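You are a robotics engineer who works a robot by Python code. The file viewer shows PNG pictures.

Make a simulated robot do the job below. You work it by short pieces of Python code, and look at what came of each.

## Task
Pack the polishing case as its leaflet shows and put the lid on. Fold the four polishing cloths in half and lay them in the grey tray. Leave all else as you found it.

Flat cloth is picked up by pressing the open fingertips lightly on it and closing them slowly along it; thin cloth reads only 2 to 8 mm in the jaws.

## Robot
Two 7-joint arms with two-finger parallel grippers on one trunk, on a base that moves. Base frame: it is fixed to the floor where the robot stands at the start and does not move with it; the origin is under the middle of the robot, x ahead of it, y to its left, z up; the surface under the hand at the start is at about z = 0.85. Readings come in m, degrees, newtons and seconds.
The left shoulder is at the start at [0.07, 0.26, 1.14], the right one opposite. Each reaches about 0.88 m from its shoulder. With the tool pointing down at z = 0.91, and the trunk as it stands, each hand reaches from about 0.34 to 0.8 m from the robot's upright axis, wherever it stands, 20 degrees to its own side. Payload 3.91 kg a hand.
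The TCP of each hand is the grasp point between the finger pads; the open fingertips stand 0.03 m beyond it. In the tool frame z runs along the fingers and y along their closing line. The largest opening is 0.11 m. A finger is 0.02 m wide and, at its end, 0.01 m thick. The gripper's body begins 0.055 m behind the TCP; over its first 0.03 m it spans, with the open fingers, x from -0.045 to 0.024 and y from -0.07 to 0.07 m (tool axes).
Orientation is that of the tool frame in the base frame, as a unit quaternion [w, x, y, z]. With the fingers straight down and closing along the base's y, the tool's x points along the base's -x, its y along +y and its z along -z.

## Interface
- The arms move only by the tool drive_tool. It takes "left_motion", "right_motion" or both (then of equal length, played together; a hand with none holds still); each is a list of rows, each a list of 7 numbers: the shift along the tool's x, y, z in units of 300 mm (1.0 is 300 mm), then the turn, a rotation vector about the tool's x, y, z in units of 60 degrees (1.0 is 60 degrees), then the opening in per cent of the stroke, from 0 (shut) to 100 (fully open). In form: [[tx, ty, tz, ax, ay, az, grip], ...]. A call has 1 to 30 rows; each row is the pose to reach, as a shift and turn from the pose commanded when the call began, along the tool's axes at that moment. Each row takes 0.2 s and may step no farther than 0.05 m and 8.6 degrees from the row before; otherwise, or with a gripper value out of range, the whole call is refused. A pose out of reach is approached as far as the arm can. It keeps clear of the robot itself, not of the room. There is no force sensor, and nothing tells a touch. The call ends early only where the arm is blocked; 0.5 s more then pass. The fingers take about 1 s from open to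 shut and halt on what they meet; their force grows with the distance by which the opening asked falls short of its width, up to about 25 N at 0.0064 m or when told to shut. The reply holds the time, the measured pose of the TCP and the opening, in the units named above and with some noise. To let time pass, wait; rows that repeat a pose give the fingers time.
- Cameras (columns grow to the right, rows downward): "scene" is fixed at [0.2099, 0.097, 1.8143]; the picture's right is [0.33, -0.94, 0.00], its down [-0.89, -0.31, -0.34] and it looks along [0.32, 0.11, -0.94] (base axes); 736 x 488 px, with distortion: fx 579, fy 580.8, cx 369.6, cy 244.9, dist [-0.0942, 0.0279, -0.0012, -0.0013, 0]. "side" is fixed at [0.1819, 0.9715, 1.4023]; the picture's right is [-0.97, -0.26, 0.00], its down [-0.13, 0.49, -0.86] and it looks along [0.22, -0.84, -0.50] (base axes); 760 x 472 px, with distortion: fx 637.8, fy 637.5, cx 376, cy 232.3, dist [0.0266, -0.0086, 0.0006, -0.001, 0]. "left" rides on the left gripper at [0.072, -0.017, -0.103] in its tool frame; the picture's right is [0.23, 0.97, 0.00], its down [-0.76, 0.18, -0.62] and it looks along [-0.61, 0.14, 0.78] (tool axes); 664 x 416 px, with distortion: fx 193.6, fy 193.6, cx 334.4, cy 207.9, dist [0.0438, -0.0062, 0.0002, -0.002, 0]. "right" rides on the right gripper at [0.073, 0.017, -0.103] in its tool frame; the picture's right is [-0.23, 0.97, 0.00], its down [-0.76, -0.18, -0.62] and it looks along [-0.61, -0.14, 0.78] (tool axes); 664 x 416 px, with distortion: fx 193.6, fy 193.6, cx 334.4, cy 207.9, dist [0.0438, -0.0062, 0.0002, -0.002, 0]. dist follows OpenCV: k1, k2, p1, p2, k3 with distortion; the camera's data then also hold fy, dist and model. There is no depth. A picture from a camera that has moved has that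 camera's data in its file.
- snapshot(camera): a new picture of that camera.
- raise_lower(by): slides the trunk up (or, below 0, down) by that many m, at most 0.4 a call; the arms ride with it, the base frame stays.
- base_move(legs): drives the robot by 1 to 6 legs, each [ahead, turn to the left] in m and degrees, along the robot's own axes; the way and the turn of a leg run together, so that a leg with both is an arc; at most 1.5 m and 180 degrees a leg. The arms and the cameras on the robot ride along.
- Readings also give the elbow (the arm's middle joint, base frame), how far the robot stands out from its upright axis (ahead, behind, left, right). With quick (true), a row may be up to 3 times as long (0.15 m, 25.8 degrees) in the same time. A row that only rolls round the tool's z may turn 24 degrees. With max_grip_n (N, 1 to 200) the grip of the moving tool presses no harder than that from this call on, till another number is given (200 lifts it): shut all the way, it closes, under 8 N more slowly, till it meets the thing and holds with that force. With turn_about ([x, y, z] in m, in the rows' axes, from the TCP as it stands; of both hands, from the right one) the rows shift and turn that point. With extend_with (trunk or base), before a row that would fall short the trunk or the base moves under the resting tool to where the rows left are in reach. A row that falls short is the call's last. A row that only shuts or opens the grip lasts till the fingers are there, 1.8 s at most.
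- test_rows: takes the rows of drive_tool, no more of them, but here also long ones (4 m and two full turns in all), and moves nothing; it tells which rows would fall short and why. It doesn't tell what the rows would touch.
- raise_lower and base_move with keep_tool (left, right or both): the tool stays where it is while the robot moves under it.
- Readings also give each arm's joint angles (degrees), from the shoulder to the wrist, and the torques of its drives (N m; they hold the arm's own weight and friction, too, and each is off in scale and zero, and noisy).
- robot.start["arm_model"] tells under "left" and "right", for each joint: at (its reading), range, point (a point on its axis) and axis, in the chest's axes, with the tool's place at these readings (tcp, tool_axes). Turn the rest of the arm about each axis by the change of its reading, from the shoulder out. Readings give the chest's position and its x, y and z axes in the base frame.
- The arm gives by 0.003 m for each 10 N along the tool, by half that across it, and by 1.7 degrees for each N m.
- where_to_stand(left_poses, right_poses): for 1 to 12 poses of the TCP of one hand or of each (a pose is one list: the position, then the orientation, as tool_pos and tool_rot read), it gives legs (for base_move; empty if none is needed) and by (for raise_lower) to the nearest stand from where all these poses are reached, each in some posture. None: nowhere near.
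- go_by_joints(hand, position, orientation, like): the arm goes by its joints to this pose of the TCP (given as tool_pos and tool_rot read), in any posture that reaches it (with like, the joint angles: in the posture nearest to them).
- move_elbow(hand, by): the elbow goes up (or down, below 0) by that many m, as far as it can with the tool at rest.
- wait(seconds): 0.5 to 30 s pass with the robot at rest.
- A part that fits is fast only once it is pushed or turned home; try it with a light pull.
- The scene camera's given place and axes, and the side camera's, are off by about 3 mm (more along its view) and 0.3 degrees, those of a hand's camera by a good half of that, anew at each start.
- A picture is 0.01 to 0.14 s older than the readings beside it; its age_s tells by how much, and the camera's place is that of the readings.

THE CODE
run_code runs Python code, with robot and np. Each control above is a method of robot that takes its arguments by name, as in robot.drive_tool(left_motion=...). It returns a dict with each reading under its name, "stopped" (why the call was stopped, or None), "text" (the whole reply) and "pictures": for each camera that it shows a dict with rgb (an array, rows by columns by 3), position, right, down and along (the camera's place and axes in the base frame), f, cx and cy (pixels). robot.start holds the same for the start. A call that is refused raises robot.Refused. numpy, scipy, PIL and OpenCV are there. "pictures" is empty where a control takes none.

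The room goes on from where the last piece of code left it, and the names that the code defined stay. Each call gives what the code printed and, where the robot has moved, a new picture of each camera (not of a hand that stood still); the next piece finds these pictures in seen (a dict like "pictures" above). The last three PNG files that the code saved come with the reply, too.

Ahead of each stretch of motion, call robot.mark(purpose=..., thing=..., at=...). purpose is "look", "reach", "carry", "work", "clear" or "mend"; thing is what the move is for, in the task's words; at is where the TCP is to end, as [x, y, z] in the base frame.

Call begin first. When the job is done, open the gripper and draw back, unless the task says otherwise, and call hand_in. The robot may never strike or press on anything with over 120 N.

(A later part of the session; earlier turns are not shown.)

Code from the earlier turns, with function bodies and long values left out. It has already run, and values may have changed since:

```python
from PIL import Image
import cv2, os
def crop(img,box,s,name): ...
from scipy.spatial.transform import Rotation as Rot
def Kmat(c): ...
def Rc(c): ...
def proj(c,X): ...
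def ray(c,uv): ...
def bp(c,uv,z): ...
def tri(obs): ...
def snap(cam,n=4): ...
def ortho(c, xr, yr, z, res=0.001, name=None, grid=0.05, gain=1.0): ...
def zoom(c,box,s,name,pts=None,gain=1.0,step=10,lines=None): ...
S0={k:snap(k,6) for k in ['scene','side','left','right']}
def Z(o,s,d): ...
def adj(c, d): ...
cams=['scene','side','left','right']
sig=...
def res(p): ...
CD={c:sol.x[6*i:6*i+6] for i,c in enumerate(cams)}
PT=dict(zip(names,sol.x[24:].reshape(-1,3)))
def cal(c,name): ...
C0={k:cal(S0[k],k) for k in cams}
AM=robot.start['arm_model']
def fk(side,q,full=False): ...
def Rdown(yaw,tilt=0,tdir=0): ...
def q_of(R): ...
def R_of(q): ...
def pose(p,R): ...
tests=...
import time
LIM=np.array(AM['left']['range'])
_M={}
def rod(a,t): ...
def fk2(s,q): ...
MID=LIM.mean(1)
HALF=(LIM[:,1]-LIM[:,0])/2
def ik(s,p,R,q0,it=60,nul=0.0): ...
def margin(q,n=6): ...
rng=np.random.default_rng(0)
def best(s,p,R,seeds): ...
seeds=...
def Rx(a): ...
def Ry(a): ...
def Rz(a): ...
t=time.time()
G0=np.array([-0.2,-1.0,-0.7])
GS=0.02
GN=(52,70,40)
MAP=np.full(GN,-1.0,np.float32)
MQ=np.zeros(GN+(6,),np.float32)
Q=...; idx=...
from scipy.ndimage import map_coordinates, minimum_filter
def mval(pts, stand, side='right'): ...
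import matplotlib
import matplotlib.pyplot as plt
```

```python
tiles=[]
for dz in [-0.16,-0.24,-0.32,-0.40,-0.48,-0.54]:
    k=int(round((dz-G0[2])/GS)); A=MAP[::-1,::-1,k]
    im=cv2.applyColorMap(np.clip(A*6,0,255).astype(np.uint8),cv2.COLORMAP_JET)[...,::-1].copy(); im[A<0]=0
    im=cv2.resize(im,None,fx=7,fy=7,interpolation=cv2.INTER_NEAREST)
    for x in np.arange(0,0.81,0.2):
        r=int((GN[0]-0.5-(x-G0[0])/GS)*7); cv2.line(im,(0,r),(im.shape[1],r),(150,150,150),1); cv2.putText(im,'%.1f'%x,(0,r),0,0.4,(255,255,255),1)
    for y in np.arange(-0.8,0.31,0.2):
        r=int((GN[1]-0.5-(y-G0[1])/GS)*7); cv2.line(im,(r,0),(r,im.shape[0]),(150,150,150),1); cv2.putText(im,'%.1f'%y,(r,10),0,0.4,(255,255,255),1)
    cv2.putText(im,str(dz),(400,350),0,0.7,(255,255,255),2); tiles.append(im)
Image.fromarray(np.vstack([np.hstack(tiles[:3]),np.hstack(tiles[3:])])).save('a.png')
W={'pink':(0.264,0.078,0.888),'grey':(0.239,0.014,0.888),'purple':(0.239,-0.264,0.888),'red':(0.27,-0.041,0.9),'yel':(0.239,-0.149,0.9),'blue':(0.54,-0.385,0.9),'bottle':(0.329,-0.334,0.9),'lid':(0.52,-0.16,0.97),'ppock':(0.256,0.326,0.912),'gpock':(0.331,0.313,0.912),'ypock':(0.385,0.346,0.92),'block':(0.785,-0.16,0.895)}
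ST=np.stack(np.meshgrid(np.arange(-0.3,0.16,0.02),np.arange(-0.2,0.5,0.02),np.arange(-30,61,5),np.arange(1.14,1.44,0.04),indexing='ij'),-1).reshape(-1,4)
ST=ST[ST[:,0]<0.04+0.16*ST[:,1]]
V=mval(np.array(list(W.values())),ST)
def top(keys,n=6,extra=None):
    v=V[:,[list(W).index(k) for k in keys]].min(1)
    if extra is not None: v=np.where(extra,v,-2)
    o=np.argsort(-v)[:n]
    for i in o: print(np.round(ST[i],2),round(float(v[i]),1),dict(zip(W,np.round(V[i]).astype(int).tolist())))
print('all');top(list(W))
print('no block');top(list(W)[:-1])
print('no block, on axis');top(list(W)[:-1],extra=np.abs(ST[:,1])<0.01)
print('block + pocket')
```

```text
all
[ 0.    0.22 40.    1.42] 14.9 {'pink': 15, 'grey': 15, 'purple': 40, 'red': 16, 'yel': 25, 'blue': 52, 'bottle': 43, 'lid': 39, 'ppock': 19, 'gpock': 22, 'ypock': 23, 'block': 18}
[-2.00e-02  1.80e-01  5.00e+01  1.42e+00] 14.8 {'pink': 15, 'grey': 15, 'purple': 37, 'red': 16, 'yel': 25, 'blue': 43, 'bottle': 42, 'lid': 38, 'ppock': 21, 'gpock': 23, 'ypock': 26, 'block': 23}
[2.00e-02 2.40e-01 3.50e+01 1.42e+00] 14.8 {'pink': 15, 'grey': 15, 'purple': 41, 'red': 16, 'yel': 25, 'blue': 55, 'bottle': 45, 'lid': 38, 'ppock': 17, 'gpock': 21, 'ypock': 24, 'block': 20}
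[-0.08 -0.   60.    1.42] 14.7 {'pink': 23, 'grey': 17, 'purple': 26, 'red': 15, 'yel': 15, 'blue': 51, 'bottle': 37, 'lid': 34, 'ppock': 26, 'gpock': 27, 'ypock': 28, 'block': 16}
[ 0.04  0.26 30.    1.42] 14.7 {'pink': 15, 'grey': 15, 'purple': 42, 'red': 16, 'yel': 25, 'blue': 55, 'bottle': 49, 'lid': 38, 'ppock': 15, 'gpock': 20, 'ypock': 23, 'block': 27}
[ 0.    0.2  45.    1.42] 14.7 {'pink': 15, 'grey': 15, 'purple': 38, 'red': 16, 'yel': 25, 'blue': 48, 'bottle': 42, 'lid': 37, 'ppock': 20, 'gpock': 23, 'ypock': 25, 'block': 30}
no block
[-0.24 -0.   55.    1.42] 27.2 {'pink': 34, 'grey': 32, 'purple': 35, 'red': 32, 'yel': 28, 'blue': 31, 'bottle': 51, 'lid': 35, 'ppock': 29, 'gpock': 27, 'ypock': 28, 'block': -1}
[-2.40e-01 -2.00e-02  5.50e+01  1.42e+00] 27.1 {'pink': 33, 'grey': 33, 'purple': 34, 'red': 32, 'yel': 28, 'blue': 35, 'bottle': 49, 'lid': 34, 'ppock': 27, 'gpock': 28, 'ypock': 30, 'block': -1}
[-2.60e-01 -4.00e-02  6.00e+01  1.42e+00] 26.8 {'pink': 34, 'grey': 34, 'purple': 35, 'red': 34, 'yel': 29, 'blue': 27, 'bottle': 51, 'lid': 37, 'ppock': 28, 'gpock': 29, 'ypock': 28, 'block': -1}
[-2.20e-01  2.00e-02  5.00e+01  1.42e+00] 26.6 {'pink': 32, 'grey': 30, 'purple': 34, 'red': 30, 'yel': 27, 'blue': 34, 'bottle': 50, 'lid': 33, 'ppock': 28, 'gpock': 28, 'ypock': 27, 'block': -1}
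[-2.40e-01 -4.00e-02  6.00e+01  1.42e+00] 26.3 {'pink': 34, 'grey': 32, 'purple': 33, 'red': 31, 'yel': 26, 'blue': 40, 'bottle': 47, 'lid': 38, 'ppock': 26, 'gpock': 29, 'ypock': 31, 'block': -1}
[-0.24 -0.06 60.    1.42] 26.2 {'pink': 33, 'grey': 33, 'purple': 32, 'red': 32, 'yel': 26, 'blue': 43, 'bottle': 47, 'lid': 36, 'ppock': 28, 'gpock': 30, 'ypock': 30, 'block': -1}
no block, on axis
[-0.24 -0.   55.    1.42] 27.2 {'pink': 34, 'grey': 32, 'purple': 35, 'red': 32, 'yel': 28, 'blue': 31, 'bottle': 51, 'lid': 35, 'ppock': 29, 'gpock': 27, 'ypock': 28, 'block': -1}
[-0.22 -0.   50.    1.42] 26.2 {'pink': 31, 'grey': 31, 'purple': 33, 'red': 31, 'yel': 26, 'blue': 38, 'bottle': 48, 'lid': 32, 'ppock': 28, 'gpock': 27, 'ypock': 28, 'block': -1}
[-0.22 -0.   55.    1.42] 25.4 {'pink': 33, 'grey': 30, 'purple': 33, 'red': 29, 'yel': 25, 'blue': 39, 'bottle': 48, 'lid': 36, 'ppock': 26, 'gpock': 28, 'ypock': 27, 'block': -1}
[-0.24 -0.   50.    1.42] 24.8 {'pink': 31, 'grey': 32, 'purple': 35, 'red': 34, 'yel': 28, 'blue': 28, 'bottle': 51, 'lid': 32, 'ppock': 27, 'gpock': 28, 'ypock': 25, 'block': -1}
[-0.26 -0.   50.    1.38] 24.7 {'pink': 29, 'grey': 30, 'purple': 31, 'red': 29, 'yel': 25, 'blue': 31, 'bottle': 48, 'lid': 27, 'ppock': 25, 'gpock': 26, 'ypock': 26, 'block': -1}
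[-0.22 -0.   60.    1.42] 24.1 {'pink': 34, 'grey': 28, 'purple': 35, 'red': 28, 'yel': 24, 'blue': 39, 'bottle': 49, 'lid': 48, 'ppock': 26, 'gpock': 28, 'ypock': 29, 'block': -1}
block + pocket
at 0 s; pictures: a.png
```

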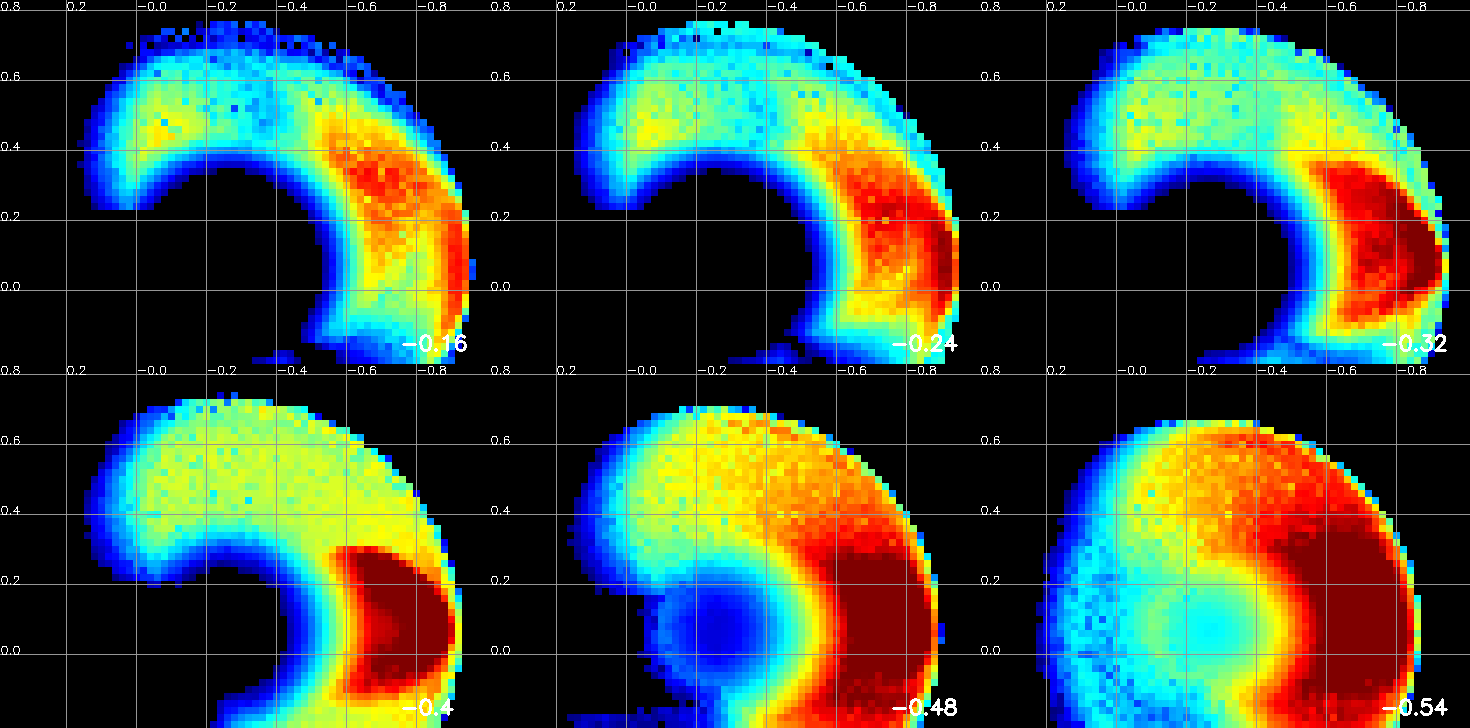

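```python
np.set_printoptions(suppress=True,precision=4,linewidth=160)
sc,sd,cr,cl=C0['scene'],C0['side'],C0['right'],C0['left']
print('leaflet BL',tri([(sc,(340.5,127.5)),(sd,(113,294))]))
print('leaflet BR',tri([(sc,(545.5,222.3)),(sd,(265,178.3))]))
print('leaflet TR',tri([(sc,(630.5,72)),(sd,(184,37.5))]))
zs=lambda x,y:(470+x/3.6,140+y/3.6)
zd=lambda x,y:(120+x/4.2,90+y/4.2)
zr=lambda x,y:(100+x/4.5,y/4.5)
for z in [0.872,0.876,0.88]:
    print(z,'block top',bp(sc,[zs(478,85),zs(560,171),zs(514,204),zs(432,118)],z).round(4).tolist())
print('block bottom',bp(sc,[zs(419,141),zs(497,226)],0.85))
print('lid top FL',tri([(sc,zs(181,310)),(sd,zd(668,298))]))
print('lid top NR',tri([(cr,zr(311,968)),(sd,zd(1274,128))]))
print('lid top NL',tri([(cr,zr(985,877)),(sd,zd(1105,358))]))
print('lid bot NL',tri([(cr,zr(991,792)),(sd,zd(1096,506))]))
print('lid top FR',bp(sc,zs(767,543),0.918))
print('handle feet',bp(sc,[zs(309,577),zs(523,661)],0.918))
print('blue',bp(cr,zr(400,1120),0.889))
print('bottle',tri([(sc,zs(688,1174)),(sd,(400+436/7,100+177/7)),(cr,zr(93,797))]))
print('yel',tri([(sc,zs(193,1246)),(sd,(400+667/7,100+510/7)),(cr,zr(392,396))]))
z3=lambda x,y:(x/3,y/3)
print('tray rim FL',tri([(sc,z3(990,411)),(sd,zd(70,776))]))
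print('tray rim NL',tri([(sc,z3(825,665)),(sd,zd(545,921))]))
ortho(sc,(0.42,0.76),(-0.02,0.44),0.896,0.0004,'a.png',grid=0.02)
zoom(sc,(575,150,640,215),14,'b.png',step=5)
```

```text
leaflet BL (array([0.7428, 0.3338, 0.8553]), [array([-0. ,  0.2]), array([-0.3, -0.1])])
leaflet BR (array([ 0.683 , -0.0818,  0.8562]), [array([-0.,  0.]), array([-0., -0.])])
leaflet TR (array([ 0.8285, -0.102 ,  1.1177]), [array([-0.1,  1.8]), array([-1.3, -0.8])])
0.872 block top [[0.8267, -0.1552, 0.872], [0.7927, -0.2053, 0.872], [0.7662, -0.1858, 0.872], [0.7995, -0.1358, 0.872]]
0.876 block top [[0.824, -0.1541, 0.876], [0.7902, -0.2041, 0.876], [0.7638, -0.1846, 0.876], [0.797, -0.1348, 0.876]]
0.88 block top [[0.8214, -0.1531, 0.88], [0.7878, -0.2028, 0.88], [0.7615, -0.1834, 0.88], [0.7945, -0.1338, 0.88]]
block bottom [[ 0.7977 -0.1373  0.85  ]
 [ 0.7638 -0.1861  0.85  ]]
lid top FL (array([ 0.6282, -0.0307,  0.922 ]), [array([-0.1,  0.7]), array([-0.6, -0.2])])
lid top NR (array([ 0.4088, -0.2983,  0.9243]), [array([-0.1, -0.3]), array([-0.2, -0.2])])
lid top NL (array([ 0.4261, -0.0137,  0.9248]), [array([-0.1, -0.7]), array([-0.6, -0.5])])
lid bot NL (array([ 0.4298, -0.0167,  0.8519]), [array([-0. , -0.2]), array([-0.1, -0.1])])
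lid top FR [ 0.6112 -0.3186  0.918 ]
handle feet [[ 0.5261 -0.1177  0.918 ]
 [ 0.52   -0.219   0.918 ]]
blue [ 0.5346 -0.3778  0.889 ]
bottle (array([ 0.3299, -0.3378,  0.9053]), [array([-0.3,  0. ]), array([-0.1,  0.3]), array([-0.6,  0.3])])
yel (array([ 0.239 , -0.1471,  0.8901]), [array([ 0.6, -0.4]), array([ 0.4, -0.2]), array([ 0.7, -0.3])])
tray rim FL (array([0.6947, 0.3345, 0.8974]), [array([-0. ,  0.1]), array([-0.2, -0.1])])
tray rim NL (array([0.5099, 0.3661, 0.8948]), [array([-0. ,  0.3]), array([-0.4, -0.1])])
at 0 s; pictures: a.png, b.png
```

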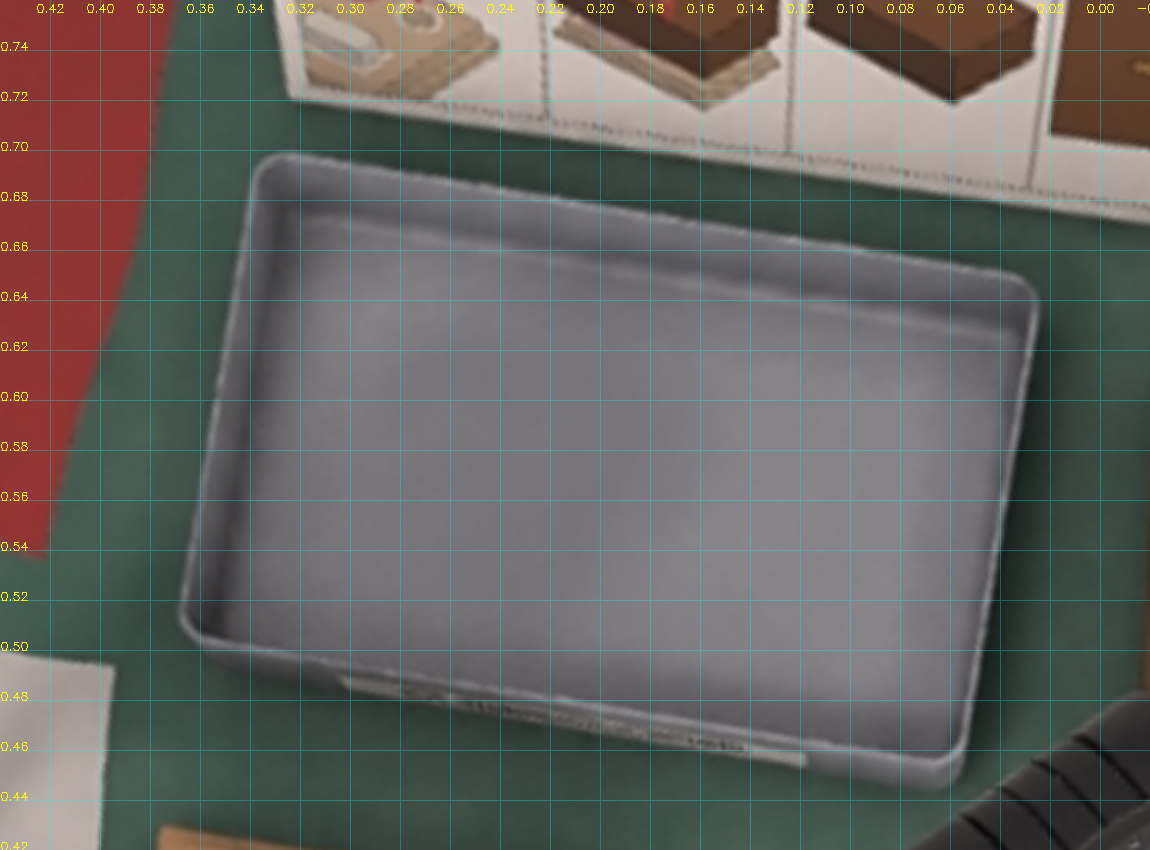

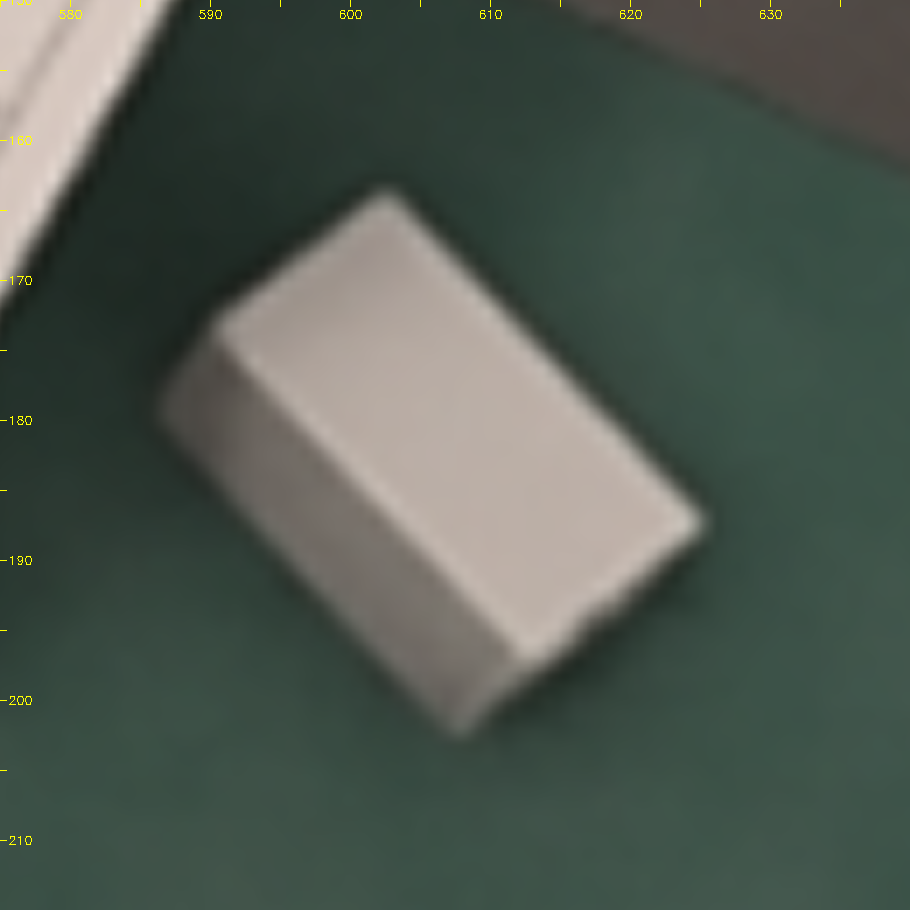

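```python
WA={'pink':(0.264,0.078,0.888),'pinkU':(0.264,0.078,0.94),'grey':(0.239,0.014,0.888),'greyU':(0.239,0.014,0.94),'purple':(0.239,-0.264,0.888),'purU':(0.239,-0.264,0.95),'mid':(0.27,-0.1,0.96),'ppock':(0.256,0.326,0.912),'ppU':(0.256,0.326,0.95),'gpock':(0.331,0.313,0.912)}
WB={'block':(0.79,-0.175,0.893),'blockU':(0.74,-0.19,1.0),'wp':(0.267,0.192,0.915),'wpU':(0.267,0.192,0.97)}
WC={'red':(0.27,-0.041,0.9),'redU':(0.27,-0.041,0.96),'yel':(0.239,-0.149,0.9),'yelU':(0.239,-0.149,0.96),'blue':(0.535,-0.378,0.9),'blueU':(0.535,-0.378,0.96),'bottle':(0.33,-0.337,0.9),'botU':(0.33,-0.337,0.97),'lid':(0.52,-0.165,0.97),'lidU':(0.52,-0.165,1.03),'ypock':(0.385,0.346,0.92),'ypU':(0.385,0.346,0.97),'bp':(0.353,0.157,0.98),'case':(0.315,0.26,1.05)}
ST=np.stack(np.meshgrid(np.arange(-0.3,0.16,0.02),np.arange(-0.2,0.5,0.02),np.arange(-30,71,5),np.arange(1.14,1.43,0.04),indexing='ij'),-1).reshape(-1,4)
ST=ST[ST[:,0]<0.03+0.16*ST[:,1]]
def search(Wd,n=6,extra=None):
    V=mval(np.array(list(Wd.values())),ST); v=V.min(1)
    if extra is not None: v=np.where(extra,v,-2)
    for i in np.argsort(-v)[:n]: print(np.round(ST[i],2),round(float(v[i]),1),dict(zip(Wd,np.round(V[i]).astype(int).tolist())))
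print('ABC');search({**WA,**WB,**WC},4)
print('BC');search({**WB,**WC},4)
print('AC');search({**WA,**WC},4)
print('AC on axis');search({**WA,**WC},4,extra=(np.abs(ST[:,1])<0.01)&(ST[:,2]<=50))
print('B');search(WB,4)
print('B on axis');search(WB,4,extra=(np.abs(ST[:,1])<0.01))
```

```text
ABC
[-0.02  0.18 45.    1.42] 4.2 {'pink': 15, 'pinkU': 5, 'grey': 15, 'greyU': 5, 'purple': 39, 'purU': 31, 'mid': 8, 'ppock': 21, 'ppU': 20, 'gpock': 24, 'block': 7, 'blockU': 33, 'wp': 15, 'wpU': 5, 'red': 15, 'redU': 4, 'yel': 23, 'yelU': 13, 'blue': 53, 'blueU': 49, 'bottle': 42, 'botU': 39, 'lid': 38, 'lidU': 32, 'ypock': 26, 'ypU': 23, 'bp': 7, 'case': 5}
[ 0.    0.2  40.    1.42] 3.9 {'pink': 15, 'pinkU': 5, 'grey': 15, 'greyU': 4, 'purple': 39, 'purU': 31, 'mid': 8, 'ppock': 20, 'ppU': 18, 'gpock': 23, 'block': 14, 'blockU': 31, 'wp': 14, 'wpU': 6, 'red': 15, 'redU': 4, 'yel': 23, 'yelU': 13, 'blue': 57, 'blueU': 53, 'bottle': 43, 'botU': 41, 'lid': 37, 'lidU': 30, 'ypock': 24, 'ypU': 23, 'bp': 6, 'case': 4}
[-0.04  0.14 55.    1.42] 3.8 {'pink': 15, 'pinkU': 5, 'grey': 15, 'greyU': 5, 'purple': 36, 'purU': 31, 'mid': 9, 'ppock': 23, 'ppU': 19, 'gpock': 25, 'block': 8, 'blockU': 49, 'wp': 16, 'wpU': 5, 'red': 15, 'redU': 4, 'yel': 24, 'yelU': 14, 'blue': 42, 'blueU': 41, 'bottle': 41, 'botU': 33, 'lid': 38, 'lidU': 31, 'ypock': 26, 'ypU': 24, 'bp': 6, 'case': 4}
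[ 0.02  0.22 35.    1.42] 3.8 {'pink': 15, 'pinkU': 4, 'grey': 14, 'greyU': 4, 'purple': 39, 'purU': 31, 'mid': 8, 'ppock': 17, 'ppU': 16, 'gpock': 22, 'block': 17, 'blockU': 29, 'wp': 14, 'wpU': 5, 'red': 15, 'redU': 4, 'yel': 23, 'yelU': 13, 'blue': 60, 'blueU': 53, 'bottle': 47, 'botU': 42, 'lid': 37, 'lidU': 30, 'ypock': 23, 'ypU': 22, 'bp': 5, 'case': 4}
BC
[-0.02  0.18 45.    1.42] 4.2 {'block': 7, 'blockU': 33, 'wp': 15, 'wpU': 5, 'red': 15, 'redU': 4, 'yel': 23, 'yelU': 13, 'blue': 53, 'blueU': 49, 'bottle': 42, 'botU': 39, 'lid': 38, 'lidU': 32, 'ypock': 26, 'ypU': 23, 'bp': 7, 'case': 5}
[ 0.    0.2  40.    1.42] 3.9 {'block': 14, 'blockU': 31, 'wp': 14, 'wpU': 6, 'red': 15, 'redU': 4, 'yel': 23, 'yelU': 13, 'blue': 57, 'blueU': 53, 'bottle': 43, 'botU': 41, 'lid': 37, 'lidU': 30, 'ypock': 24, 'ypU': 23, 'bp': 6, 'case': 4}
[-0.04  0.14 55.    1.42] 3.8 {'block': 8, 'blockU': 49, 'wp': 16, 'wpU': 5, 'red': 15, 'redU': 4, 'yel': 24, 'yelU': 14, 'blue': 42, 'blueU': 41, 'bottle': 41, 'botU': 33, 'lid': 38, 'lidU': 31, 'ypock': 26, 'ypU': 24, 'bp': 6, 'case': 4}
[ 0.02  0.22 35.    1.42] 3.8 {'block': 17, 'blockU': 29, 'wp': 14, 'wpU': 5, 'red': 15, 'redU': 4, 'yel': 23, 'yelU': 13, 'blue': 60, 'blueU': 53, 'bottle': 47, 'botU': 42, 'lid': 37, 'lidU': 30, 'ypock': 23, 'ypU': 22, 'bp': 5, 'case': 4}
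AC
[-0.24  0.04 45.    1.42] 20.1 {'pink': 31, 'pinkU': 28, 'grey': 32, 'greyU': 26, 'purple': 38, 'purU': 28, 'mid': 24, 'ppock': 27, 'ppU': 25, 'gpock': 27, 'red': 34, 'redU': 24, 'yel': 30, 'yelU': 21, 'blue': 20, 'blueU': 32, 'bottle': 56, 'botU': 46, 'lid': 32, 'lidU': 25, 'ypock': 27, 'ypU': 24, 'bp': 24, 'case': 22}
[-0.26 -0.02 55.    1.42] 19.9 {'pink': 33, 'pinkU': 29, 'grey': 34, 'greyU': 27, 'purple': 36, 'purU': 26, 'mid': 24, 'ppock': 28, 'ppU': 26, 'gpock': 29, 'red': 35, 'redU': 25, 'yel': 30, 'yelU': 20, 'blue': 29, 'blueU': 42, 'bottle': 53, 'botU': 44, 'lid': 34, 'lidU': 25, 'ypock': 27, 'ypU': 26, 'bp': 24, 'case': 23}
[-0.28 -0.1  70.    1.42] 19.8 {'pink': 37, 'pinkU': 32, 'grey': 37, 'greyU': 28, 'purple': 36, 'purU': 26, 'mid': 25, 'ppock': 30, 'ppU': 27, 'gpock': 32, 'red': 35, 'redU': 27, 'yel': 29, 'yelU': 20, 'blue': 31, 'blueU': 44, 'bottle': 50, 'botU': 43, 'lid': 48, 'lidU': 47, 'ypock': 23, 'ypU': 27, 'bp': 28, 'case': 23}
[-0.24  0.02 45.    1.42] 19.6 {'pink': 29, 'pinkU': 28, 'grey': 33, 'greyU': 26, 'purple': 36, 'purU': 26, 'mid': 24, 'ppock': 26, 'ppU': 25, 'gpock': 27, 'red': 34, 'redU': 24, 'yel': 30, 'yelU': 20, 'blue': 26, 'blueU': 33, 'bottle': 54, 'botU': 44, 'lid': 31, 'lidU': 25, 'ypock': 24, 'ypU': 23, 'bp': 26, 'case': 24}
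AC on axis
[-0.24 -0.   50.    1.42] 18.5 {'pink': 31, 'pinkU': 28, 'grey': 32, 'greyU': 26, 'purple': 35, 'purU': 25, 'mid': 23, 'ppock': 27, 'ppU': 25, 'gpock': 28, 'red': 34, 'redU': 23, 'yel': 28, 'yelU': 18, 'blue': 33, 'blueU': 41, 'bottle': 51, 'botU': 42, 'lid': 32, 'lidU': 25, 'ypock': 25, 'ypU': 26, 'bp': 24, 'case': 23}
[-0.26 -0.   50.    1.42] 18.1 {'pink': 33, 'pinkU': 27, 'grey': 34, 'greyU': 28, 'purple': 37, 'purU': 28, 'mid': 26, 'ppock': 26, 'ppU': 26, 'gpock': 28, 'red': 36, 'redU': 27, 'yel': 31, 'yelU': 21, 'blue': 18, 'blueU': 34, 'bottle': 55, 'botU': 45, 'lid': 32, 'lidU': 25, 'ypock': 24, 'ypU': 27, 'bp': 25, 'case': 22}
[-0.3  -0.   50.    1.34] 17.3 {'pink': 26, 'pinkU': 23, 'grey': 27, 'greyU': 21, 'purple': 31, 'purU': 24, 'mid': 22, 'ppock': 23, 'ppU': 24, 'gpock': 22, 'red': 29, 'redU': 21, 'yel': 25, 'yelU': 17, 'blue': 19, 'blueU': 21, 'bottle': 48, 'botU': 39, 'lid': 23, 'lidU': 24, 'ypock': 22, 'ypU': 19, 'bp': 22, 'case': 20}
[-0.28 -0.   50.    1.38] 17.3 {'pink': 29, 'pinkU': 26, 'grey': 31, 'greyU': 24, 'purple': 33, 'purU': 25, 'mid': 23, 'ppock': 26, 'ppU': 24, 'gpock': 26, 'red': 32, 'redU': 23, 'yel': 28, 'yelU': 19, 'blue': 17, 'blueU': 30, 'bottle': 52, 'botU': 42, 'lid': 27, 'lidU': 25, 'ypock': 24, 'ypU': 22, 'bp': 24, 'case': 21}
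B
[-0.04 -0.14 55.    1.14] 26.2 {'block': 27, 'blockU': 32, 'wp': 26, 'wpU': 27}
[-0.02 -0.16 60.    1.14] 26.1 {'block': 30, 'blockU': 35, 'wp': 26, 'wpU': 27}
[ 0.   -0.16 60.    1.14] 26.1 {'block': 31, 'blockU': 35, 'wp': 26, 'wpU': 27}
[-0.02 -0.12 55.    1.14] 26.0 {'block': 26, 'blockU': 35, 'wp': 26, 'wpU': 27}
B on axis
[-0.04 -0.   45.    1.42] 22.6 {'block': 25, 'blockU': 28, 'wp': 23, 'wpU': 23}
[-0.06 -0.   40.    1.3 ] 22.6 {'block': 26, 'blockU': 23, 'wp': 23, 'wpU': 23}
[-0.04 -0.   40.    1.34] 22.4 {'block': 28, 'blockU': 24, 'wp': 22, 'wpU': 22}
[-0.06 -0.   45.    1.38] 22.4 {'block': 24, 'blockU': 24, 'wp': 22, 'wpU': 23}
at 0 s; pictures: none, as the robot has not moved
```

```python
def tolocal(p,R,st):
    Rb=Rot.from_euler('z',st[2],degrees=True)
    return Rb.inv().apply(np.array(p)-[st[0],st[1],st[3]]),(Rb.inv()*R).as_matrix()
def family(side,p,R,st,n=60):
    pl,Rl=tolocal(p,R,st); out=[]
    for i in range(n):
        q0=rng.uniform(LIM[:,0],LIM[:,1]); q,e,pts=ik(side,pl,Rl,q0,40)
        if e<1e-3: out.append(np.r_[q,pts[3]])
    return np.array(out)
stA=(-0.21,0,48,1.40)
for nm,p,y in [('pink',WA['pink'],-17),('grey',WA['grey'],-7),('purple',WA['purple'],-42),('ppock',WA['ppock'],80.5),('ppock',WA['ppock'],-99.5),('yel',WC['yel'],0),('blue',WC['blue'],0),('lid',WC['lid'],-93),('ypock',WC['ypock'],0)]:
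    F=family('right',p,Rdown(y),stA); 
    if len(F)==0: print(nm,y,'none'); continue
    m=np.array([margin(f[:7]) for f in F]); o=np.argsort(-m)
    print(nm,y,len(F)); 
    for i in o[[0,len(o)//4,len(o)//2]]: print('   ',np.round(F[i,:7]),np.round(F[i,7:],2),round(m[i]))
```

```text
pink -17 25
    [  63.   45. -106.  108.  -61.  -29. -147.] [ 0.32 -0.51 -0.14] 23
    [   5.  -17.   39.  108.  -57. -110.   80.] [ 0.13 -0.17 -0.36] 5
    [  11.  -21.   51.  107.  -73. -113.   86.] [ 0.16 -0.15 -0.35] 2
grey -7 26
    [  62.   51. -113.  118.  -55.  -35. -156.] [ 0.29 -0.54 -0.13] 26
    [ -14.    3.    5.  119.   16. -106.   35.] [ 0.01 -0.28 -0.37] 9
    [  -8.   25.  -27.  117.   67. -110.   21.] [ 0.05 -0.41 -0.35] 5
purple -42 30
    [-56.  48.  25. 117. -64. -36. 169.] [-0.12 -0.55 -0.16] 10
    [  19.   -8.  115.  117.  -50. -108.   23.] [ 0.18 -0.23 -0.36] 7
    [-61.  56.  18. 117. -52. -34. 172.] [-0.09 -0.58 -0.12] 5
ppock 80.5 26
    [  79.    8. -121.   68.  -56.    1.  121.] [ 0.44 -0.28 -0.09] 26
    [  25.   -7.  -11.   75.   -9. -101.  -11.] [ 0.26 -0.21 -0.33] 14
    [  30.  -10.    4.   67.  -58. -102.   27.] [ 0.28 -0.2  -0.31] 13
ppock -99.5 34
    [  79.    7. -123.   68.  -54.    2.  -58.] [ 0.44 -0.28 -0.09] 24
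    [  25.   -7.  -10.   75.  -13. -101.  172.] [ 0.26 -0.21 -0.33] 14
    [  34.   -8.  -32.   60.   77. -102.  102.] [ 0.3  -0.19 -0.29] 7
yel 0 24
    [-21.  69. -23. 125. -62. -41. 162.] [ 0.04 -0.61 -0.15] 19
    [ -17.  -11.   43.  126.   14. -106.  -10.] [-0.02 -0.21 -0.37] 9
    [  73.   72. -146.  125.  -23.  -38.  169.] [ 0.19 -0.61 -0.06] 1
blue 0 28
    [ 38.  78. -98.  47. -34.  27. 122.] [ 0.13 -0.63 -0.09] 45
    [  7.  44.  73.  42. -48. -83.  17.] [ 0.11 -0.54 -0.25] 32
    [ 10.  37.  73.  52. -15. -90. -14.] [ 0.13 -0.51 -0.28] 25
lid -93 28
    [  71.   78. -103.   80.  -58.    2. -127.] [ 0.17 -0.63 -0.04] 26
    [ 98.  36. 142.  84.  34.  12. -72.] [ 0.36 -0.5   0.02] 5
    [101.  39. 146.  85.  27.  13. -76.] [ 0.35 -0.51  0.03] 1
ypock 0 31
    [ 51.   3.  -8.  33. -49. -79. 100.] [ 0.38 -0.27 -0.22] 26
    [  72.   -2. -126.   16.  -60.   27.  170.] [ 0.42 -0.22 -0.13] 14
    [ 53. -12.   8.  28.  54. -74.  -0.] [ 0.38 -0.19 -0.2 ] 11
at 0 s; pictures: none, as the robot has not moved
```

```python
print(robot.snapshot(camera='scene')['text'])
def show(r,sides=('right',)):
    print('t',r['time'],'stopped',r['stopped'],'base',r['robot x, y, heading'],'chest z',r['chest position'][2])
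    for s in sides:
        R=R_of(r[s+'_tool_rot']).as_matrix()
        print(' ',s,np.round(r[s+'_tool_pos'],4),'yaw %.1f'%np.degrees(np.arctan2(-R[0,1],R[1,1])),'tilt %.1f'%np.degrees(np.arccos(-R[2,2])),'w',r[s+'_width'],'q',r[s+'_joint angles'],'el',r[s+'_elbow'])
robot.mark(purpose='reach',thing='pink stick',at=[0.264,0.078,0.888])
r=robot.raise_lower(by=0.26,keep_tool='right'); show(r,('right','left'))
if not r['stopped']:
    r=robot.base_move(legs=[[-0.21,0],[0,48]],keep_tool='right'); show(r,('right','left')); print(r['text'])
```

```text
taken
t 4.3 stopped None base [0.0007, 0.0006, -0.0] chest z 1.3994
  right [0.3145 0.0418 1.1036] yaw -0.0 tilt 0.2 w 0.11 q [99.8, -13.1, -106.0, 117.8, -69.6, 0.1, -140.5] el [0.428, -0.146, 1.453]
  left [0.3639 0.476  1.2714] yaw -0.1 tilt 0.3 w 0.11 q [-12.3, 127.8, 7.1, 125.9, -60.9, 24.6, 138.8] el [0.15, 0.557, 1.623]
t 16.3 stopped None base [-0.2036, -0.0036, 50.3] chest z 1.3996
  right [0.313  0.0572 1.1045] yaw 1.9 tilt 0.3 w 0.11 q [121.2, 48.3, -146.6, 133.3, -53.0, -5.7, -148.9] el [0.404, -0.103, 1.514]
  left [-0.3344  0.5831  1.2733] yaw 50.1 tilt 0.6 w 0.11 q [-12.1, 128.0, 7.2, 126.0, -61.1, 24.6, 138.9] el [-0.533, 0.471, 1.624]
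time: 16.3
left_tool_pos: [-0.3344, 0.5831, 1.2733]
left_tool_rot: [-0.003, -0.423, 0.906, 0.004]
left_width: 0.11
left_joint angles: [-12.1, 128.0, 7.2, 126.0, -61.1, 24.6, 138.9]
left_joint torques: [8.89, 14.36, 5.95, -3.52, 0.0, -0.09, 0.14]
left_elbow: [-0.533, 0.471, 1.624]
right_tool_pos: [0.313, 0.0572, 1.1045]
right_tool_rot: [0.003, -0.017, 1.0, 0.0]
right_width: 0.11
right_joint angles: [121.2, 48.3, -146.6, 133.3, -53.0, -5.7, -148.9]
right_joint torques: [21.55, -4.93, 4.73, 0.29, -0.27, -0.19, 0.08]
right_elbow: [0.404, -0.103, 1.514]
trunk travel left (down, up): [-0.91, 0.03]
robot x, y, heading: [-0.2036, -0.0036, 50.3]
stands out: [0.44, 0.28, 0.64, 0.61]
chest position: [-0.2022, -0.0006, 1.3996]
chest axes: [[0.6408, 0.7677, 0.0], [-0.7677, 0.6408, 0.0002], [0.0002, -0.0001, 1.0]]
at 16 s; pictures: scene, right, left, side
```

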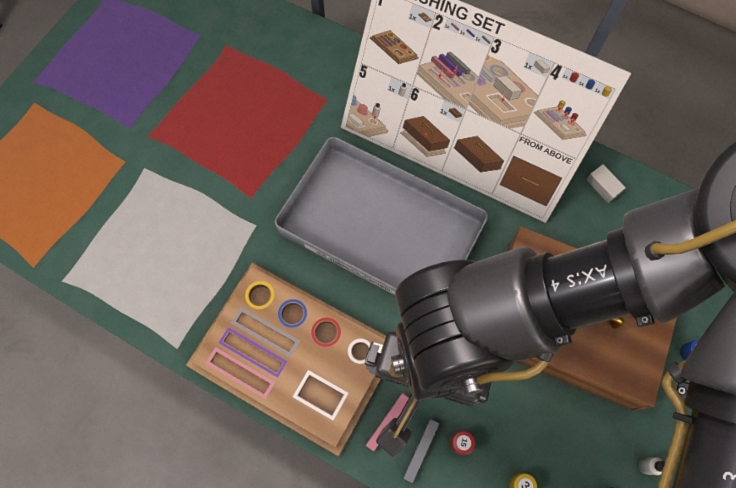

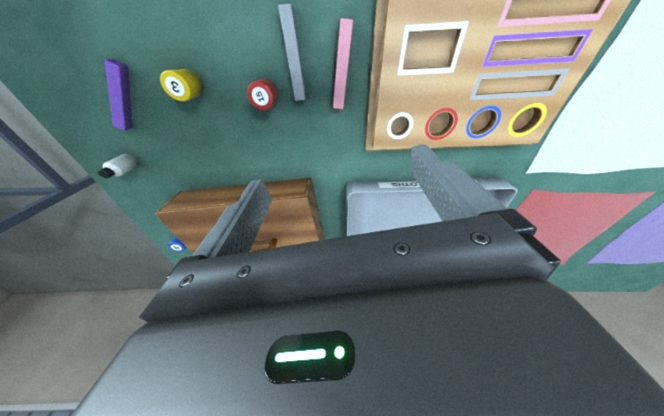

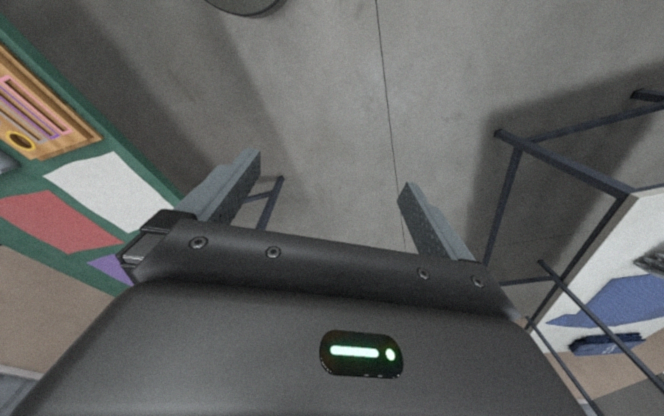

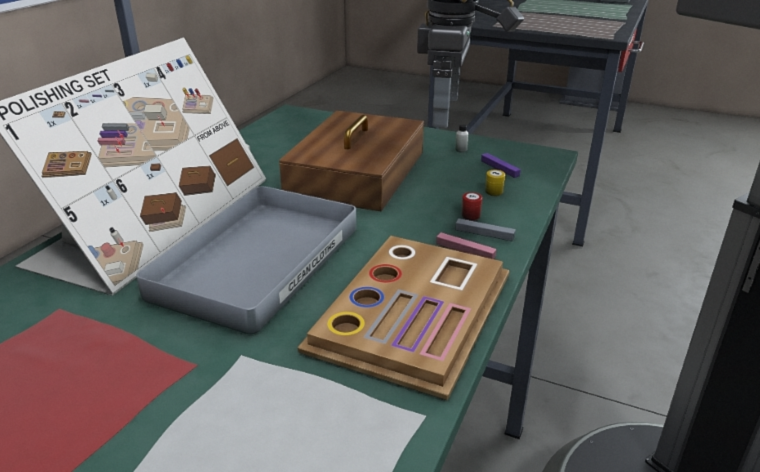

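```python
S1={k:snap(k,6) for k in ['scene','side','right']}
print([np.round(robot.snapshot(camera='right')['pictures']['right']['position'],4) for i in range(4)])
from scipy.ndimage import gaussian_filter1d
def R2(a): a=np.radians(a); return np.array([[np.cos(a),-np.sin(a)],[np.sin(a),np.cos(a)]])
def seg(a,b,n,m=0.12):
    a=np.array(a,float);b=np.array(b,float); t=np.linspace(m,1-m,n)[:,None]; d=(b-a)/np.linalg.norm(b-a)
    return a+(b-a)*t,np.tile(d,(n,1))
def rectc(c,yaw,lx,ly,z):
    return np.array([np.r_[np.array(c)+R2(yaw)@[sx*lx/2,sy*ly/2],z] for sx,sy in [(1,1),(-1,1),(-1,-1),(1,-1)]])
def rect(c,yaw,lx,ly,z,step=0.008):
    P=rectc(c,yaw,lx,ly,z); ns=[12 if l>0.09 else 7 if l>0.04 else 4 for l in (lx,ly,lx,ly)]
    o=[seg(P[i],P[(i+1)%4],ns[i],0.12 if ns[i]>4 else 0.25) for i in range(4)]
    return np.vstack([a for a,b in o]),np.vstack([b for a,b in o])
def circ(c,r,z,n=20):
    a=np.arange(n)*2*np.pi/n
    return np.c_[c[0]+r*np.cos(a),c[1]+r*np.sin(a),np.full(n,z)],np.c_[-np.sin(a),np.cos(a),0*a]
def boxedges(c,yaw,lx,ly,z0,z1,campos,which='sil'):
    T=rectc(c,yaw,lx,ly,z1);B=rectc(c,yaw,lx,ly,z0); o=[]; vis=[]
    for i in range(4):
        d=T[(i+1)%4]-T[i]; n=np.array([d[1],-d[0],0])/np.linalg.norm(d); v=campos-T[i]; vis.append(n@v/np.linalg.norm(v))
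    for i in range(4):
        l=np.linalg.norm(T[(i+1)%4]-T[i]); n=12 if l>0.09 else 7 if l>0.028 else 4; m=0.12 if n>4 else 0.3
        if vis[i]<-0.02 or vis[i]>0.15: o.append(seg(T[i],T[(i+1)%4],n,m))
        if vis[i]>0.25 and which=='all': o.append(seg(B[i],B[(i+1)%4],n,m))
        if which=='all' and (vis[i]>0.05)!=(vis[i-1]>0.05) and campos[2]-z1<2.0*np.linalg.norm(campos[:2]-T[i,:2]): o.append(seg(B[i],T[i],3,0.3))
    return np.vstack([a for a,b in o]),np.vstack([b for a,b in o])
def measure(c,P,T,rad=2.5,col=None,thr=6):
    u=proj(c,P); t=proj(c,P+T*0.001)-u; t/=np.linalg.norm(t,axis=1)[:,None]+1e-9; n=np.c_[t[:,1],-t[:,0]]
    s=np.arange(-rad-2,rad+2.01,0.25); H,Wd=c['rgb'].shape[:2]
    if 'lin' not in c: c['lin']=((c['rgb']/255.)**GAM).astype(np.float32)*255
    pr=0
    for k in (-1,0,1):
        g=(u[:,None]+n[:,None]*s[None,:,None]+t[:,None]*k*0.8).astype(np.float32)
        pr=pr+cv2.remap(c['lin'],g[...,0],g[...,1],cv2.INTER_CUBIC)/3
    d=gaussian_filter1d(pr,2,axis=1,order=1)*4
    if col is not None:  # signed by the colour step seen over the whole outline
        st=np.median(pr[:,len(s)//2+6]-pr[:,len(s)//2-6],axis=0) if col is True else np.array(col,float)
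        G=d@(st/np.linalg.norm(st))
    else: G=np.linalg.norm(d,axis=2)
    Gw=np.where(np.abs(s)<=rad,G,-1e9); k=Gw.argmax(1); i=np.arange(len(P))
    a,b,cc=G[i,k-1],G[i,k],G[i,k+1]; off=s[k]+0.25*0.5*(a-cc)/np.where(np.abs(a-2*b+cc)>1e-9,a-2*b+cc,1)
    ok=(b>thr)&(b>=a)&(b>=cc)&(u[:,0]>4)&(u[:,0]<Wd-5)&(u[:,1]>3)&(u[:,1]<H-4)
    return u+n*off[:,None],n,ok,b
GAM=1.0
cy=-9.5; cc0=np.array([0.31,0.263])
loc=lambda p:R2(-cy)@(np.array(p[:2])-cc0)
ctr=lambda k:np.mean([PT[k+s] for s in ['FL','FR','NL','NR']],0)
TH={'case':np.array([*cc0,cy,0.8805]),
    'lay':np.r_[loc(ctr('p')),loc(ctr('v')),loc(ctr('g')),loc(ctr('w')),loc(PT['ry']),loc(PT['rb']),loc(PT['rr']),loc(PT['rw']),0.030,0.1143,0.0487,0.0748,0.0245,0.0205],
    'pink':np.array([*ctr('sp')[:2],-17.3]),'grey':np.array([*ctr('sg')[:2],-7.2]),'purple':np.array([*ctr('sv')[:2],-42.]),'sdim':np.array([0.1,0.015,0.8642]),
    'red':np.array([0.2701,-0.0414]),'yel':np.array([0.239,-0.148]),'pdim':np.array([0.0105,0.8895])}
for k in cams: TH['c_'+k]=CD[k].copy()
PK=['pP','pV','pG','pW','pY','pB','pR','pO']
def pocket(k,T=None):
    T=T or TH; i=PK.index(k); return T['case'][:2]+R2(T['case'][2])@T['lay'][2*i:2*i+2]
def model(k,T,campos):
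    if k in PK:
        i=PK.index(k); L=T['lay']; c=pocket(k,T); yaw,z=T['case'][2:4]
        if i<3: return rect(c,yaw,L[16],L[17],z)
        if i==3: return rect(c,yaw,L[18],L[19],z)
        return circ(c,L[20] if i<7 else L[21],z)
    if k in('pink','grey','purple'): return boxedges(T[k][:2],T[k][2],*T['sdim'][:2],0.85,T['sdim'][2],campos)
    if k in('red','yel','blue'): return circ(T[k],*T['pdim'],14)
    return XM[k](T,campos)
XM={}
COL={k:True for k in PK+['red','yel','blue']}
VIEWS=[]
def addview(c,kind,objs,tag=None):
    VIEWS.append(dict(c=c,kind=kind,objs=list(objs),id='v%d'%len(VIEWS),tag=tag)); TH[VIEWS[-1]['id']]=np.zeros(6); return VIEWS[-1]
def vcam(v,T=None):
    T=T or TH; return adj(v['c'],T['c_'+v['kind']]+T[v['id']])
VS=np.array([.0004]*3+[np.radians(.06)]*3)
def fit(free,views=None,rounds=(2.5,1.5),verbose=True,prior=None):
    views=views or VIEWS
    free=list(free)
    for rad in rounds:
        M=[]
        for v in views:
            c=vcam(v); c['lin']=v['c'].setdefault('lin',((v['c']['rgb']/255.)**GAM).astype(np.float32)*255)
            for k in v['objs']:
                P,T=model(k,TH,c['position']); u,n,ok,b=measure(c,P,T,rad*v.get('rs',1),COL.get(k))
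                if v.get('mask') is not None:
                    ui=np.clip(np.round(u).astype(int),0,[c['rgb'].shape[1]-1,c['rgb'].shape[0]-1]); ok&=~v['mask'][ui[:,1],ui[:,0]]
                if ok.sum()>3: ok&=b>0.3*np.median(b[ok]); M.append((v,k,c['position'],u,n,ok))
        x0=np.concatenate([TH[k] for k in free]); cuts=np.cumsum([len(TH[k]) for k in free])[:-1]
        def rs(x,split=False):
            T=dict(TH); T.update(zip(free,np.split(x,cuts))); r=[]; cs={v['id']:vcam(v,T) for v in views}; cache={}
            for v,k,cp,u,n,ok in M:
                key=k if k in COL else (k,v['id'])
                if key not in cache: cache[key]=model(k,T,cp)[0]
                P=cache[key]
                if len(P)!=len(u): P=model(k,TH,cp)[0]
                r.append((((proj(cs[v['id']],P[ok])-u[ok])*n[ok]).sum(1))/0.4)
            if split: return r
            r=[np.sign(a)*np.sqrt(2*(np.sqrt(1+a*a)-1)) for a in r]
            for k in free:
                if k.startswith('c_'): r.append(T[k]/sig[k[2:]])
                elif k[0]=='v' and k[1:].isdigit(): r.append(T[k]/VS)
                elif prior and k in prior: r.append((T[k]-prior[k][0])/prior[k][1])
                else: r.append((T[k]-TH[k])*0.3)
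            return np.concatenate(r)
        x=x0.copy()
        for it in range(3):
            r0=rs(x); J=np.stack([(rs(x+e*1e-6)-r0)/1e-6 for e in np.eye(len(x))],1)
            x=x-np.linalg.lstsq(J,r0,rcond=None)[0]
        out=rs(x,True); TH.update(zip(free,np.split(x,cuts)))
    cov=np.linalg.pinv(J.T@J); sd_=dict(zip(free,np.split(np.sqrt(np.diag(cov)),cuts)))
    if verbose:
        for v in views: print(v['id'],v['kind'],' '.join('%s:%d/%.2f'%(m[1],len(o),0.4*np.median(np.abs(o))) for m,o in zip(M,out) if m[0] is v and len(o)))
        for k in free:
            if k.startswith('c_') or (k[0]=='v' and k[1:].isdigit()): print(k,np.round(TH[k][:3]*1000,1),np.round(np.degrees(TH[k][3:]),2))
            else: print(k,np.round(TH[k],4),'sd',np.round(sd_[k][:4],4))
addview(S0['scene'],'scene',PK+['pink'])
addview(S1['scene'],'scene',PK[:7]+['grey','red'])
addview(S1['side'],'side',PK+['pink','grey','purple','red','yel'])
addview(S0['left'],'left',['pG','pV','pY','pB','pR'])
addview(S0['right'],'right',PK[1:]+['pink','grey','purple','red','yel'])
addview(S1['right'],'right',PK+['pink','grey','purple','red','yel'])
def allfree(): return ['c_'+k for k in cams]+[v['id'] for v in VIEWS if v['kind'] in('left','right')]
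t=time.time()
fit(allfree()+['case','lay','pink','grey','purple','sdim','red','yel','pdim'],rounds=(3,1.5),prior={'case':(TH['case'].copy(),np.array([1e-5,1e-5,1,.01]))})
print(time.time()-t)
for k in PK: print(k,pocket(k))
```

```text
[array([0.2399, 0.0713, 1.208 ]), array([0.2399, 0.0713, 1.208 ]), array([0.2399, 0.0713, 1.208 ]), array([0.2399, 0.0713, 1.208 ])]
v0 scene pP:32/0.06 pV:32/0.11 pG:32/0.19 pW:28/0.13 pY:20/0.11 pB:20/0.02 pR:20/0.08 pO:20/0.19 pink:4/0.08
v1 scene pP:32/0.04 pV:32/0.13 pG:32/0.21 pW:28/0.12 pY:20/0.12 pB:20/0.04 pR:20/0.08 grey:16/0.05 red:14/0.04
v2 side pP:32/0.03 pV:32/0.12 pG:32/0.20 pW:28/0.05 pY:20/0.17 pB:20/0.08 pR:20/0.11 pO:20/0.05 pink:32/0.07 grey:28/0.11 purple:31/0.14 red:14/0.10 yel:13/0.41
v3 left pG:32/0.14 pV:15/0.09 pY:20/0.20 pB:20/0.12 pR:20/0.13
v4 right pV:32/0.20 pG:32/0.14 pW:28/0.09 pY:20/0.18 pB:20/0.07 pR:20/0.13 pO:20/0.17 pink:20/0.07 grey:16/0.08 purple:32/0.11 red:14/0.08 yel:14/0.07
v5 right pP:17/0.04 pV:32/0.20 pG:32/0.17 pW:28/0.18 pY:20/0.27 pB:20/0.08 pR:20/0.11 pO:20/0.09 pink:20/0.04 grey:20/0.06 purple:32/0.08 red:14/0.05 yel:14/0.05
c_scene [2.3 0.1 1.3] [-0.23  0.34  0.06]
c_side [ 1.2  0.  -0.2] [-0.09  0.15 -0.04]
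c_left [ 0.4  0.2 -0.7] [-0.   -0.13 -0.15]
c_right [0.5 0.3 1.5] [-0.01 -0.09 -0.04]
v3 [ 0.  0. -0.] [-0.   -0.02 -0.02]
v4 [-0.2  0.1  0.1] [-0.01  0.02 -0.03]
v5 [ 0.2 -0.1 -0.1] [ 0.01 -0.03  0.03]
case [ 0.31    0.263  -9.6946  0.8814] sd [0.     0.     0.1099 0.0019]
lay [-0.0634  0.0526 -0.0254  0.0526  0.0125  0.0527 -0.0304 -0.0773  0.0604  0.0935  0.0605  0.0296  0.0605 -0.0344  0.0606 -0.0983  0.0305  0.1147  0.0488
  0.0749  0.0239  0.0205] sd [0.0013 0.0011 0.0013 0.0011]
pink [  0.2641   0.0776 -16.9112] sd [0.0014 0.0013 0.2719]
grey [ 0.2399  0.0143 -7.3542] sd [0.0014 0.0015 0.2432]
purple [  0.2392  -0.2613 -41.4489] sd [0.0017 0.0024 0.2084]
sdim [0.0995 0.0159 0.8662] sd [0.0004 0.0001 0.0019]
red [ 0.2709 -0.0412] sd [0.0014 0.0016]
yel [ 0.2403 -0.1484] sd [0.0015 0.002 ]
pdim [0.0112 0.8913] sd [0.0001 0.0019]
3.1672306060791016
pP [0.2564 0.3255]
pV [0.2938 0.3191]
pG [0.3312 0.3128]
pW [0.267  0.1919]
pY [0.3853 0.345 ]
pB [0.3746 0.282 ]
pR [0.3639 0.2189]
pO [0.3532 0.1559]
at 16 s; pictures: none, as the robot has not moved
```

```python
LAST=r; GRIP={'left':110.,'right':110.}; CMD={}
def toR(s): return Rot.from_rotvec(np.radians([s[4],s[5],0]))*Rdown(s[3])
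def state(side,r=None):
    r=r or LAST; R=R_of(r[side+'_tool_rot']); z=R.as_matrix()[:,2]
    ax=np.cross([0,0,-1],z); n=np.linalg.norm(ax); tv=ax/n*np.arctan2(n,-z[2]) if n>1e-9 else np.zeros(3)
    M=(Rot.from_rotvec(tv).inv()*R).as_matrix()
    return np.r_[r[side+'_tool_pos'],np.degrees(np.arctan2(-M[0,1],M[1,1])),np.degrees(tv[:2]),GRIP[side]]
def wp(p,yaw,g,tilt=(0,0)): return np.r_[p,yaw,tilt,g].astype(float)
def plan(W,v=0.04,blend=0.03,w=8.0,ramp=1.5,gv=25,start=None):
    # W: {side:[waypoints]}; v: m a row, one per leg or one for all
    sides=list(W); S=[]
    for s in sides:
        s0=(start or {}).get(s); s0=state(s) if s0 is None else np.array(s0,float)
        A=np.array([s0]+list(W[s]),float); A[0,3]+=360*np.round((A[1,3]-A[0,3])/360); S.append(A)
    A=np.hstack(S); n=len(A)-1; v=np.broadcast_to(v,n); bl=np.broadcast_to(blend,n)
    dist=lambda a,b:max(np.linalg.norm((a-b)[7*i:7*i+3]) for i in range(len(sides)))
    D=[];V=[]; cur=A[0]
    for i in range(n):
        if i<n-1 and bl[i]>0:
            f0=min(0.5 if i else 0.8,bl[i]/max(dist(A[i],A[i+1]),1e-6)); f1=min(0.5 if i<n-2 else 0.7,bl[i]/max(dist(A[i+1],A[i+2]),1e-6))
            a=A[i+1]+(A[i]-A[i+1])*f0; b=A[i+1]+(A[i+2]-A[i+1])*f1
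            for t in np.linspace(0,1,30,endpoint=False): D.append(cur+(a-cur)*t);V.append(v[i])
            for t in np.linspace(0,1,30,endpoint=False): D.append((1-t)**2*a+2*t*(1-t)*A[i+1]+t*t*b);V.append(v[i]*(1-t)+v[i+1]*t)
            cur=b
        else:
            for t in np.linspace(0,1,30,endpoint=False): D.append(cur+(A[i+1]-cur)*t);V.append(v[i])
            cur=A[i+1]
    D=np.array(D+[A[-1]]); d=np.diff(D,axis=0); V=np.array(V); dn=np.full(len(d),1e-9)
    for i in range(len(sides)):
        dn=np.maximum.reduce([dn,np.linalg.norm(d[:,7*i:7*i+3],axis=1)/V,np.linalg.norm(d[:,7*i+3:7*i+6],axis=1)/w,np.abs(d[:,7*i+6])/gv])
    N=np.r_[0,np.cumsum(dn)]; rows=max(1,int(np.ceil(N[-1]+ramp)))
    tt=np.linspace(0,rows,400); sp=np.minimum(1,np.minimum(tt,rows-tt)/max(ramp,1e-3)+1e-6); pr=np.r_[0,np.cumsum((sp[1:]+sp[:-1])/2)]; pr*=N[-1]/pr[-1]
    at=np.interp(np.arange(1,rows+1),tt,pr)
    X=np.stack([np.interp(at,N,D[:,j]) for j in range(D.shape[1])],1)
    return {s:(A[0,7*i:7*i+7],X[:,7*i:7*i+7]) for i,s in enumerate(sides)}
def rows_of(s0,X):
    R0=toR(s0); return [[float(a) for a in np.r_[R0.inv().apply(x[:3]-s0[:3])/0.3,np.degrees((R0.inv()*toR(x)).as_rotvec())/60,np.clip(x[6]/1.1,0,100)]] for x in X]
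def test(PL):
    n=len(next(iter(PL.values()))[1]); idx=np.unique(np.round(np.linspace(0,n-1,min(n,30))).astype(int))
    t=robot.test_rows(**{s+'_motion':rows_of(s0,X[idx]) for s,(s0,X) in PL.items()})['text']; print('test (%d rows):'%n,t); return t
def run(PL,quiet=False,**kw):
    global LAST
    n=len(next(iter(PL.values()))[1]); k=int(np.ceil(n/30)); cuts=np.round(np.linspace(0,n,k+1)).astype(int)
    for a,b in zip(cuts[:-1],cuts[1:]):
        r=robot.drive_tool(**{s+'_motion':rows_of(s0 if a==0 else X[a-1],X[a:b]) for s,(s0,X) in PL.items()},**kw); LAST=r
        for s,(s0,X) in PL.items(): GRIP[s]=X[b-1,6]; CMD[s]=X[b-1].copy()
        err=max(np.linalg.norm(np.array(r[s+'_tool_pos'])-CMD[s][:3]) for s in PL)
        if r['stopped'] or err>0.008:
            show(r,tuple(PL)); print(r['text']); raise RuntimeError('stopped or short: %s err %.4f'%(r['stopped'],err))
    if not quiet: show(r,tuple(PL))
    return r
def go(side,wps,check=True,start=None,**kw):
    dk={k:kw.pop(k) for k in ['max_grip_n','extend_with','quiet'] if k in kw}
    PL=plan({side:wps},start=None if start is None else {side:start},**kw)
    return run(PL,**dk)
def grip(side,mm,n=1,**kw):
    global LAST
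    sides=[side] if isinstance(side,str) else side
    r=robot.drive_tool(**{s+'_motion':[[0,0,0,0,0,0,mm/1.1]]*n for s in sides},**kw); LAST=r
    for s in sides:
        GRIP[s]=mm
        if s in CMD: CMD[s][6]=mm
    show(r,sides); return r
p=TH['pink']
PL=plan({'right':[wp([p[0],p[1],0.98],p[2],40),wp([p[0],p[1],0.918],p[2],36)]},v=[0.04,0.03])
t=test(PL)
```

```text
test (7 rows): every row is in reach
at 16 s; pictures: scene, side
```

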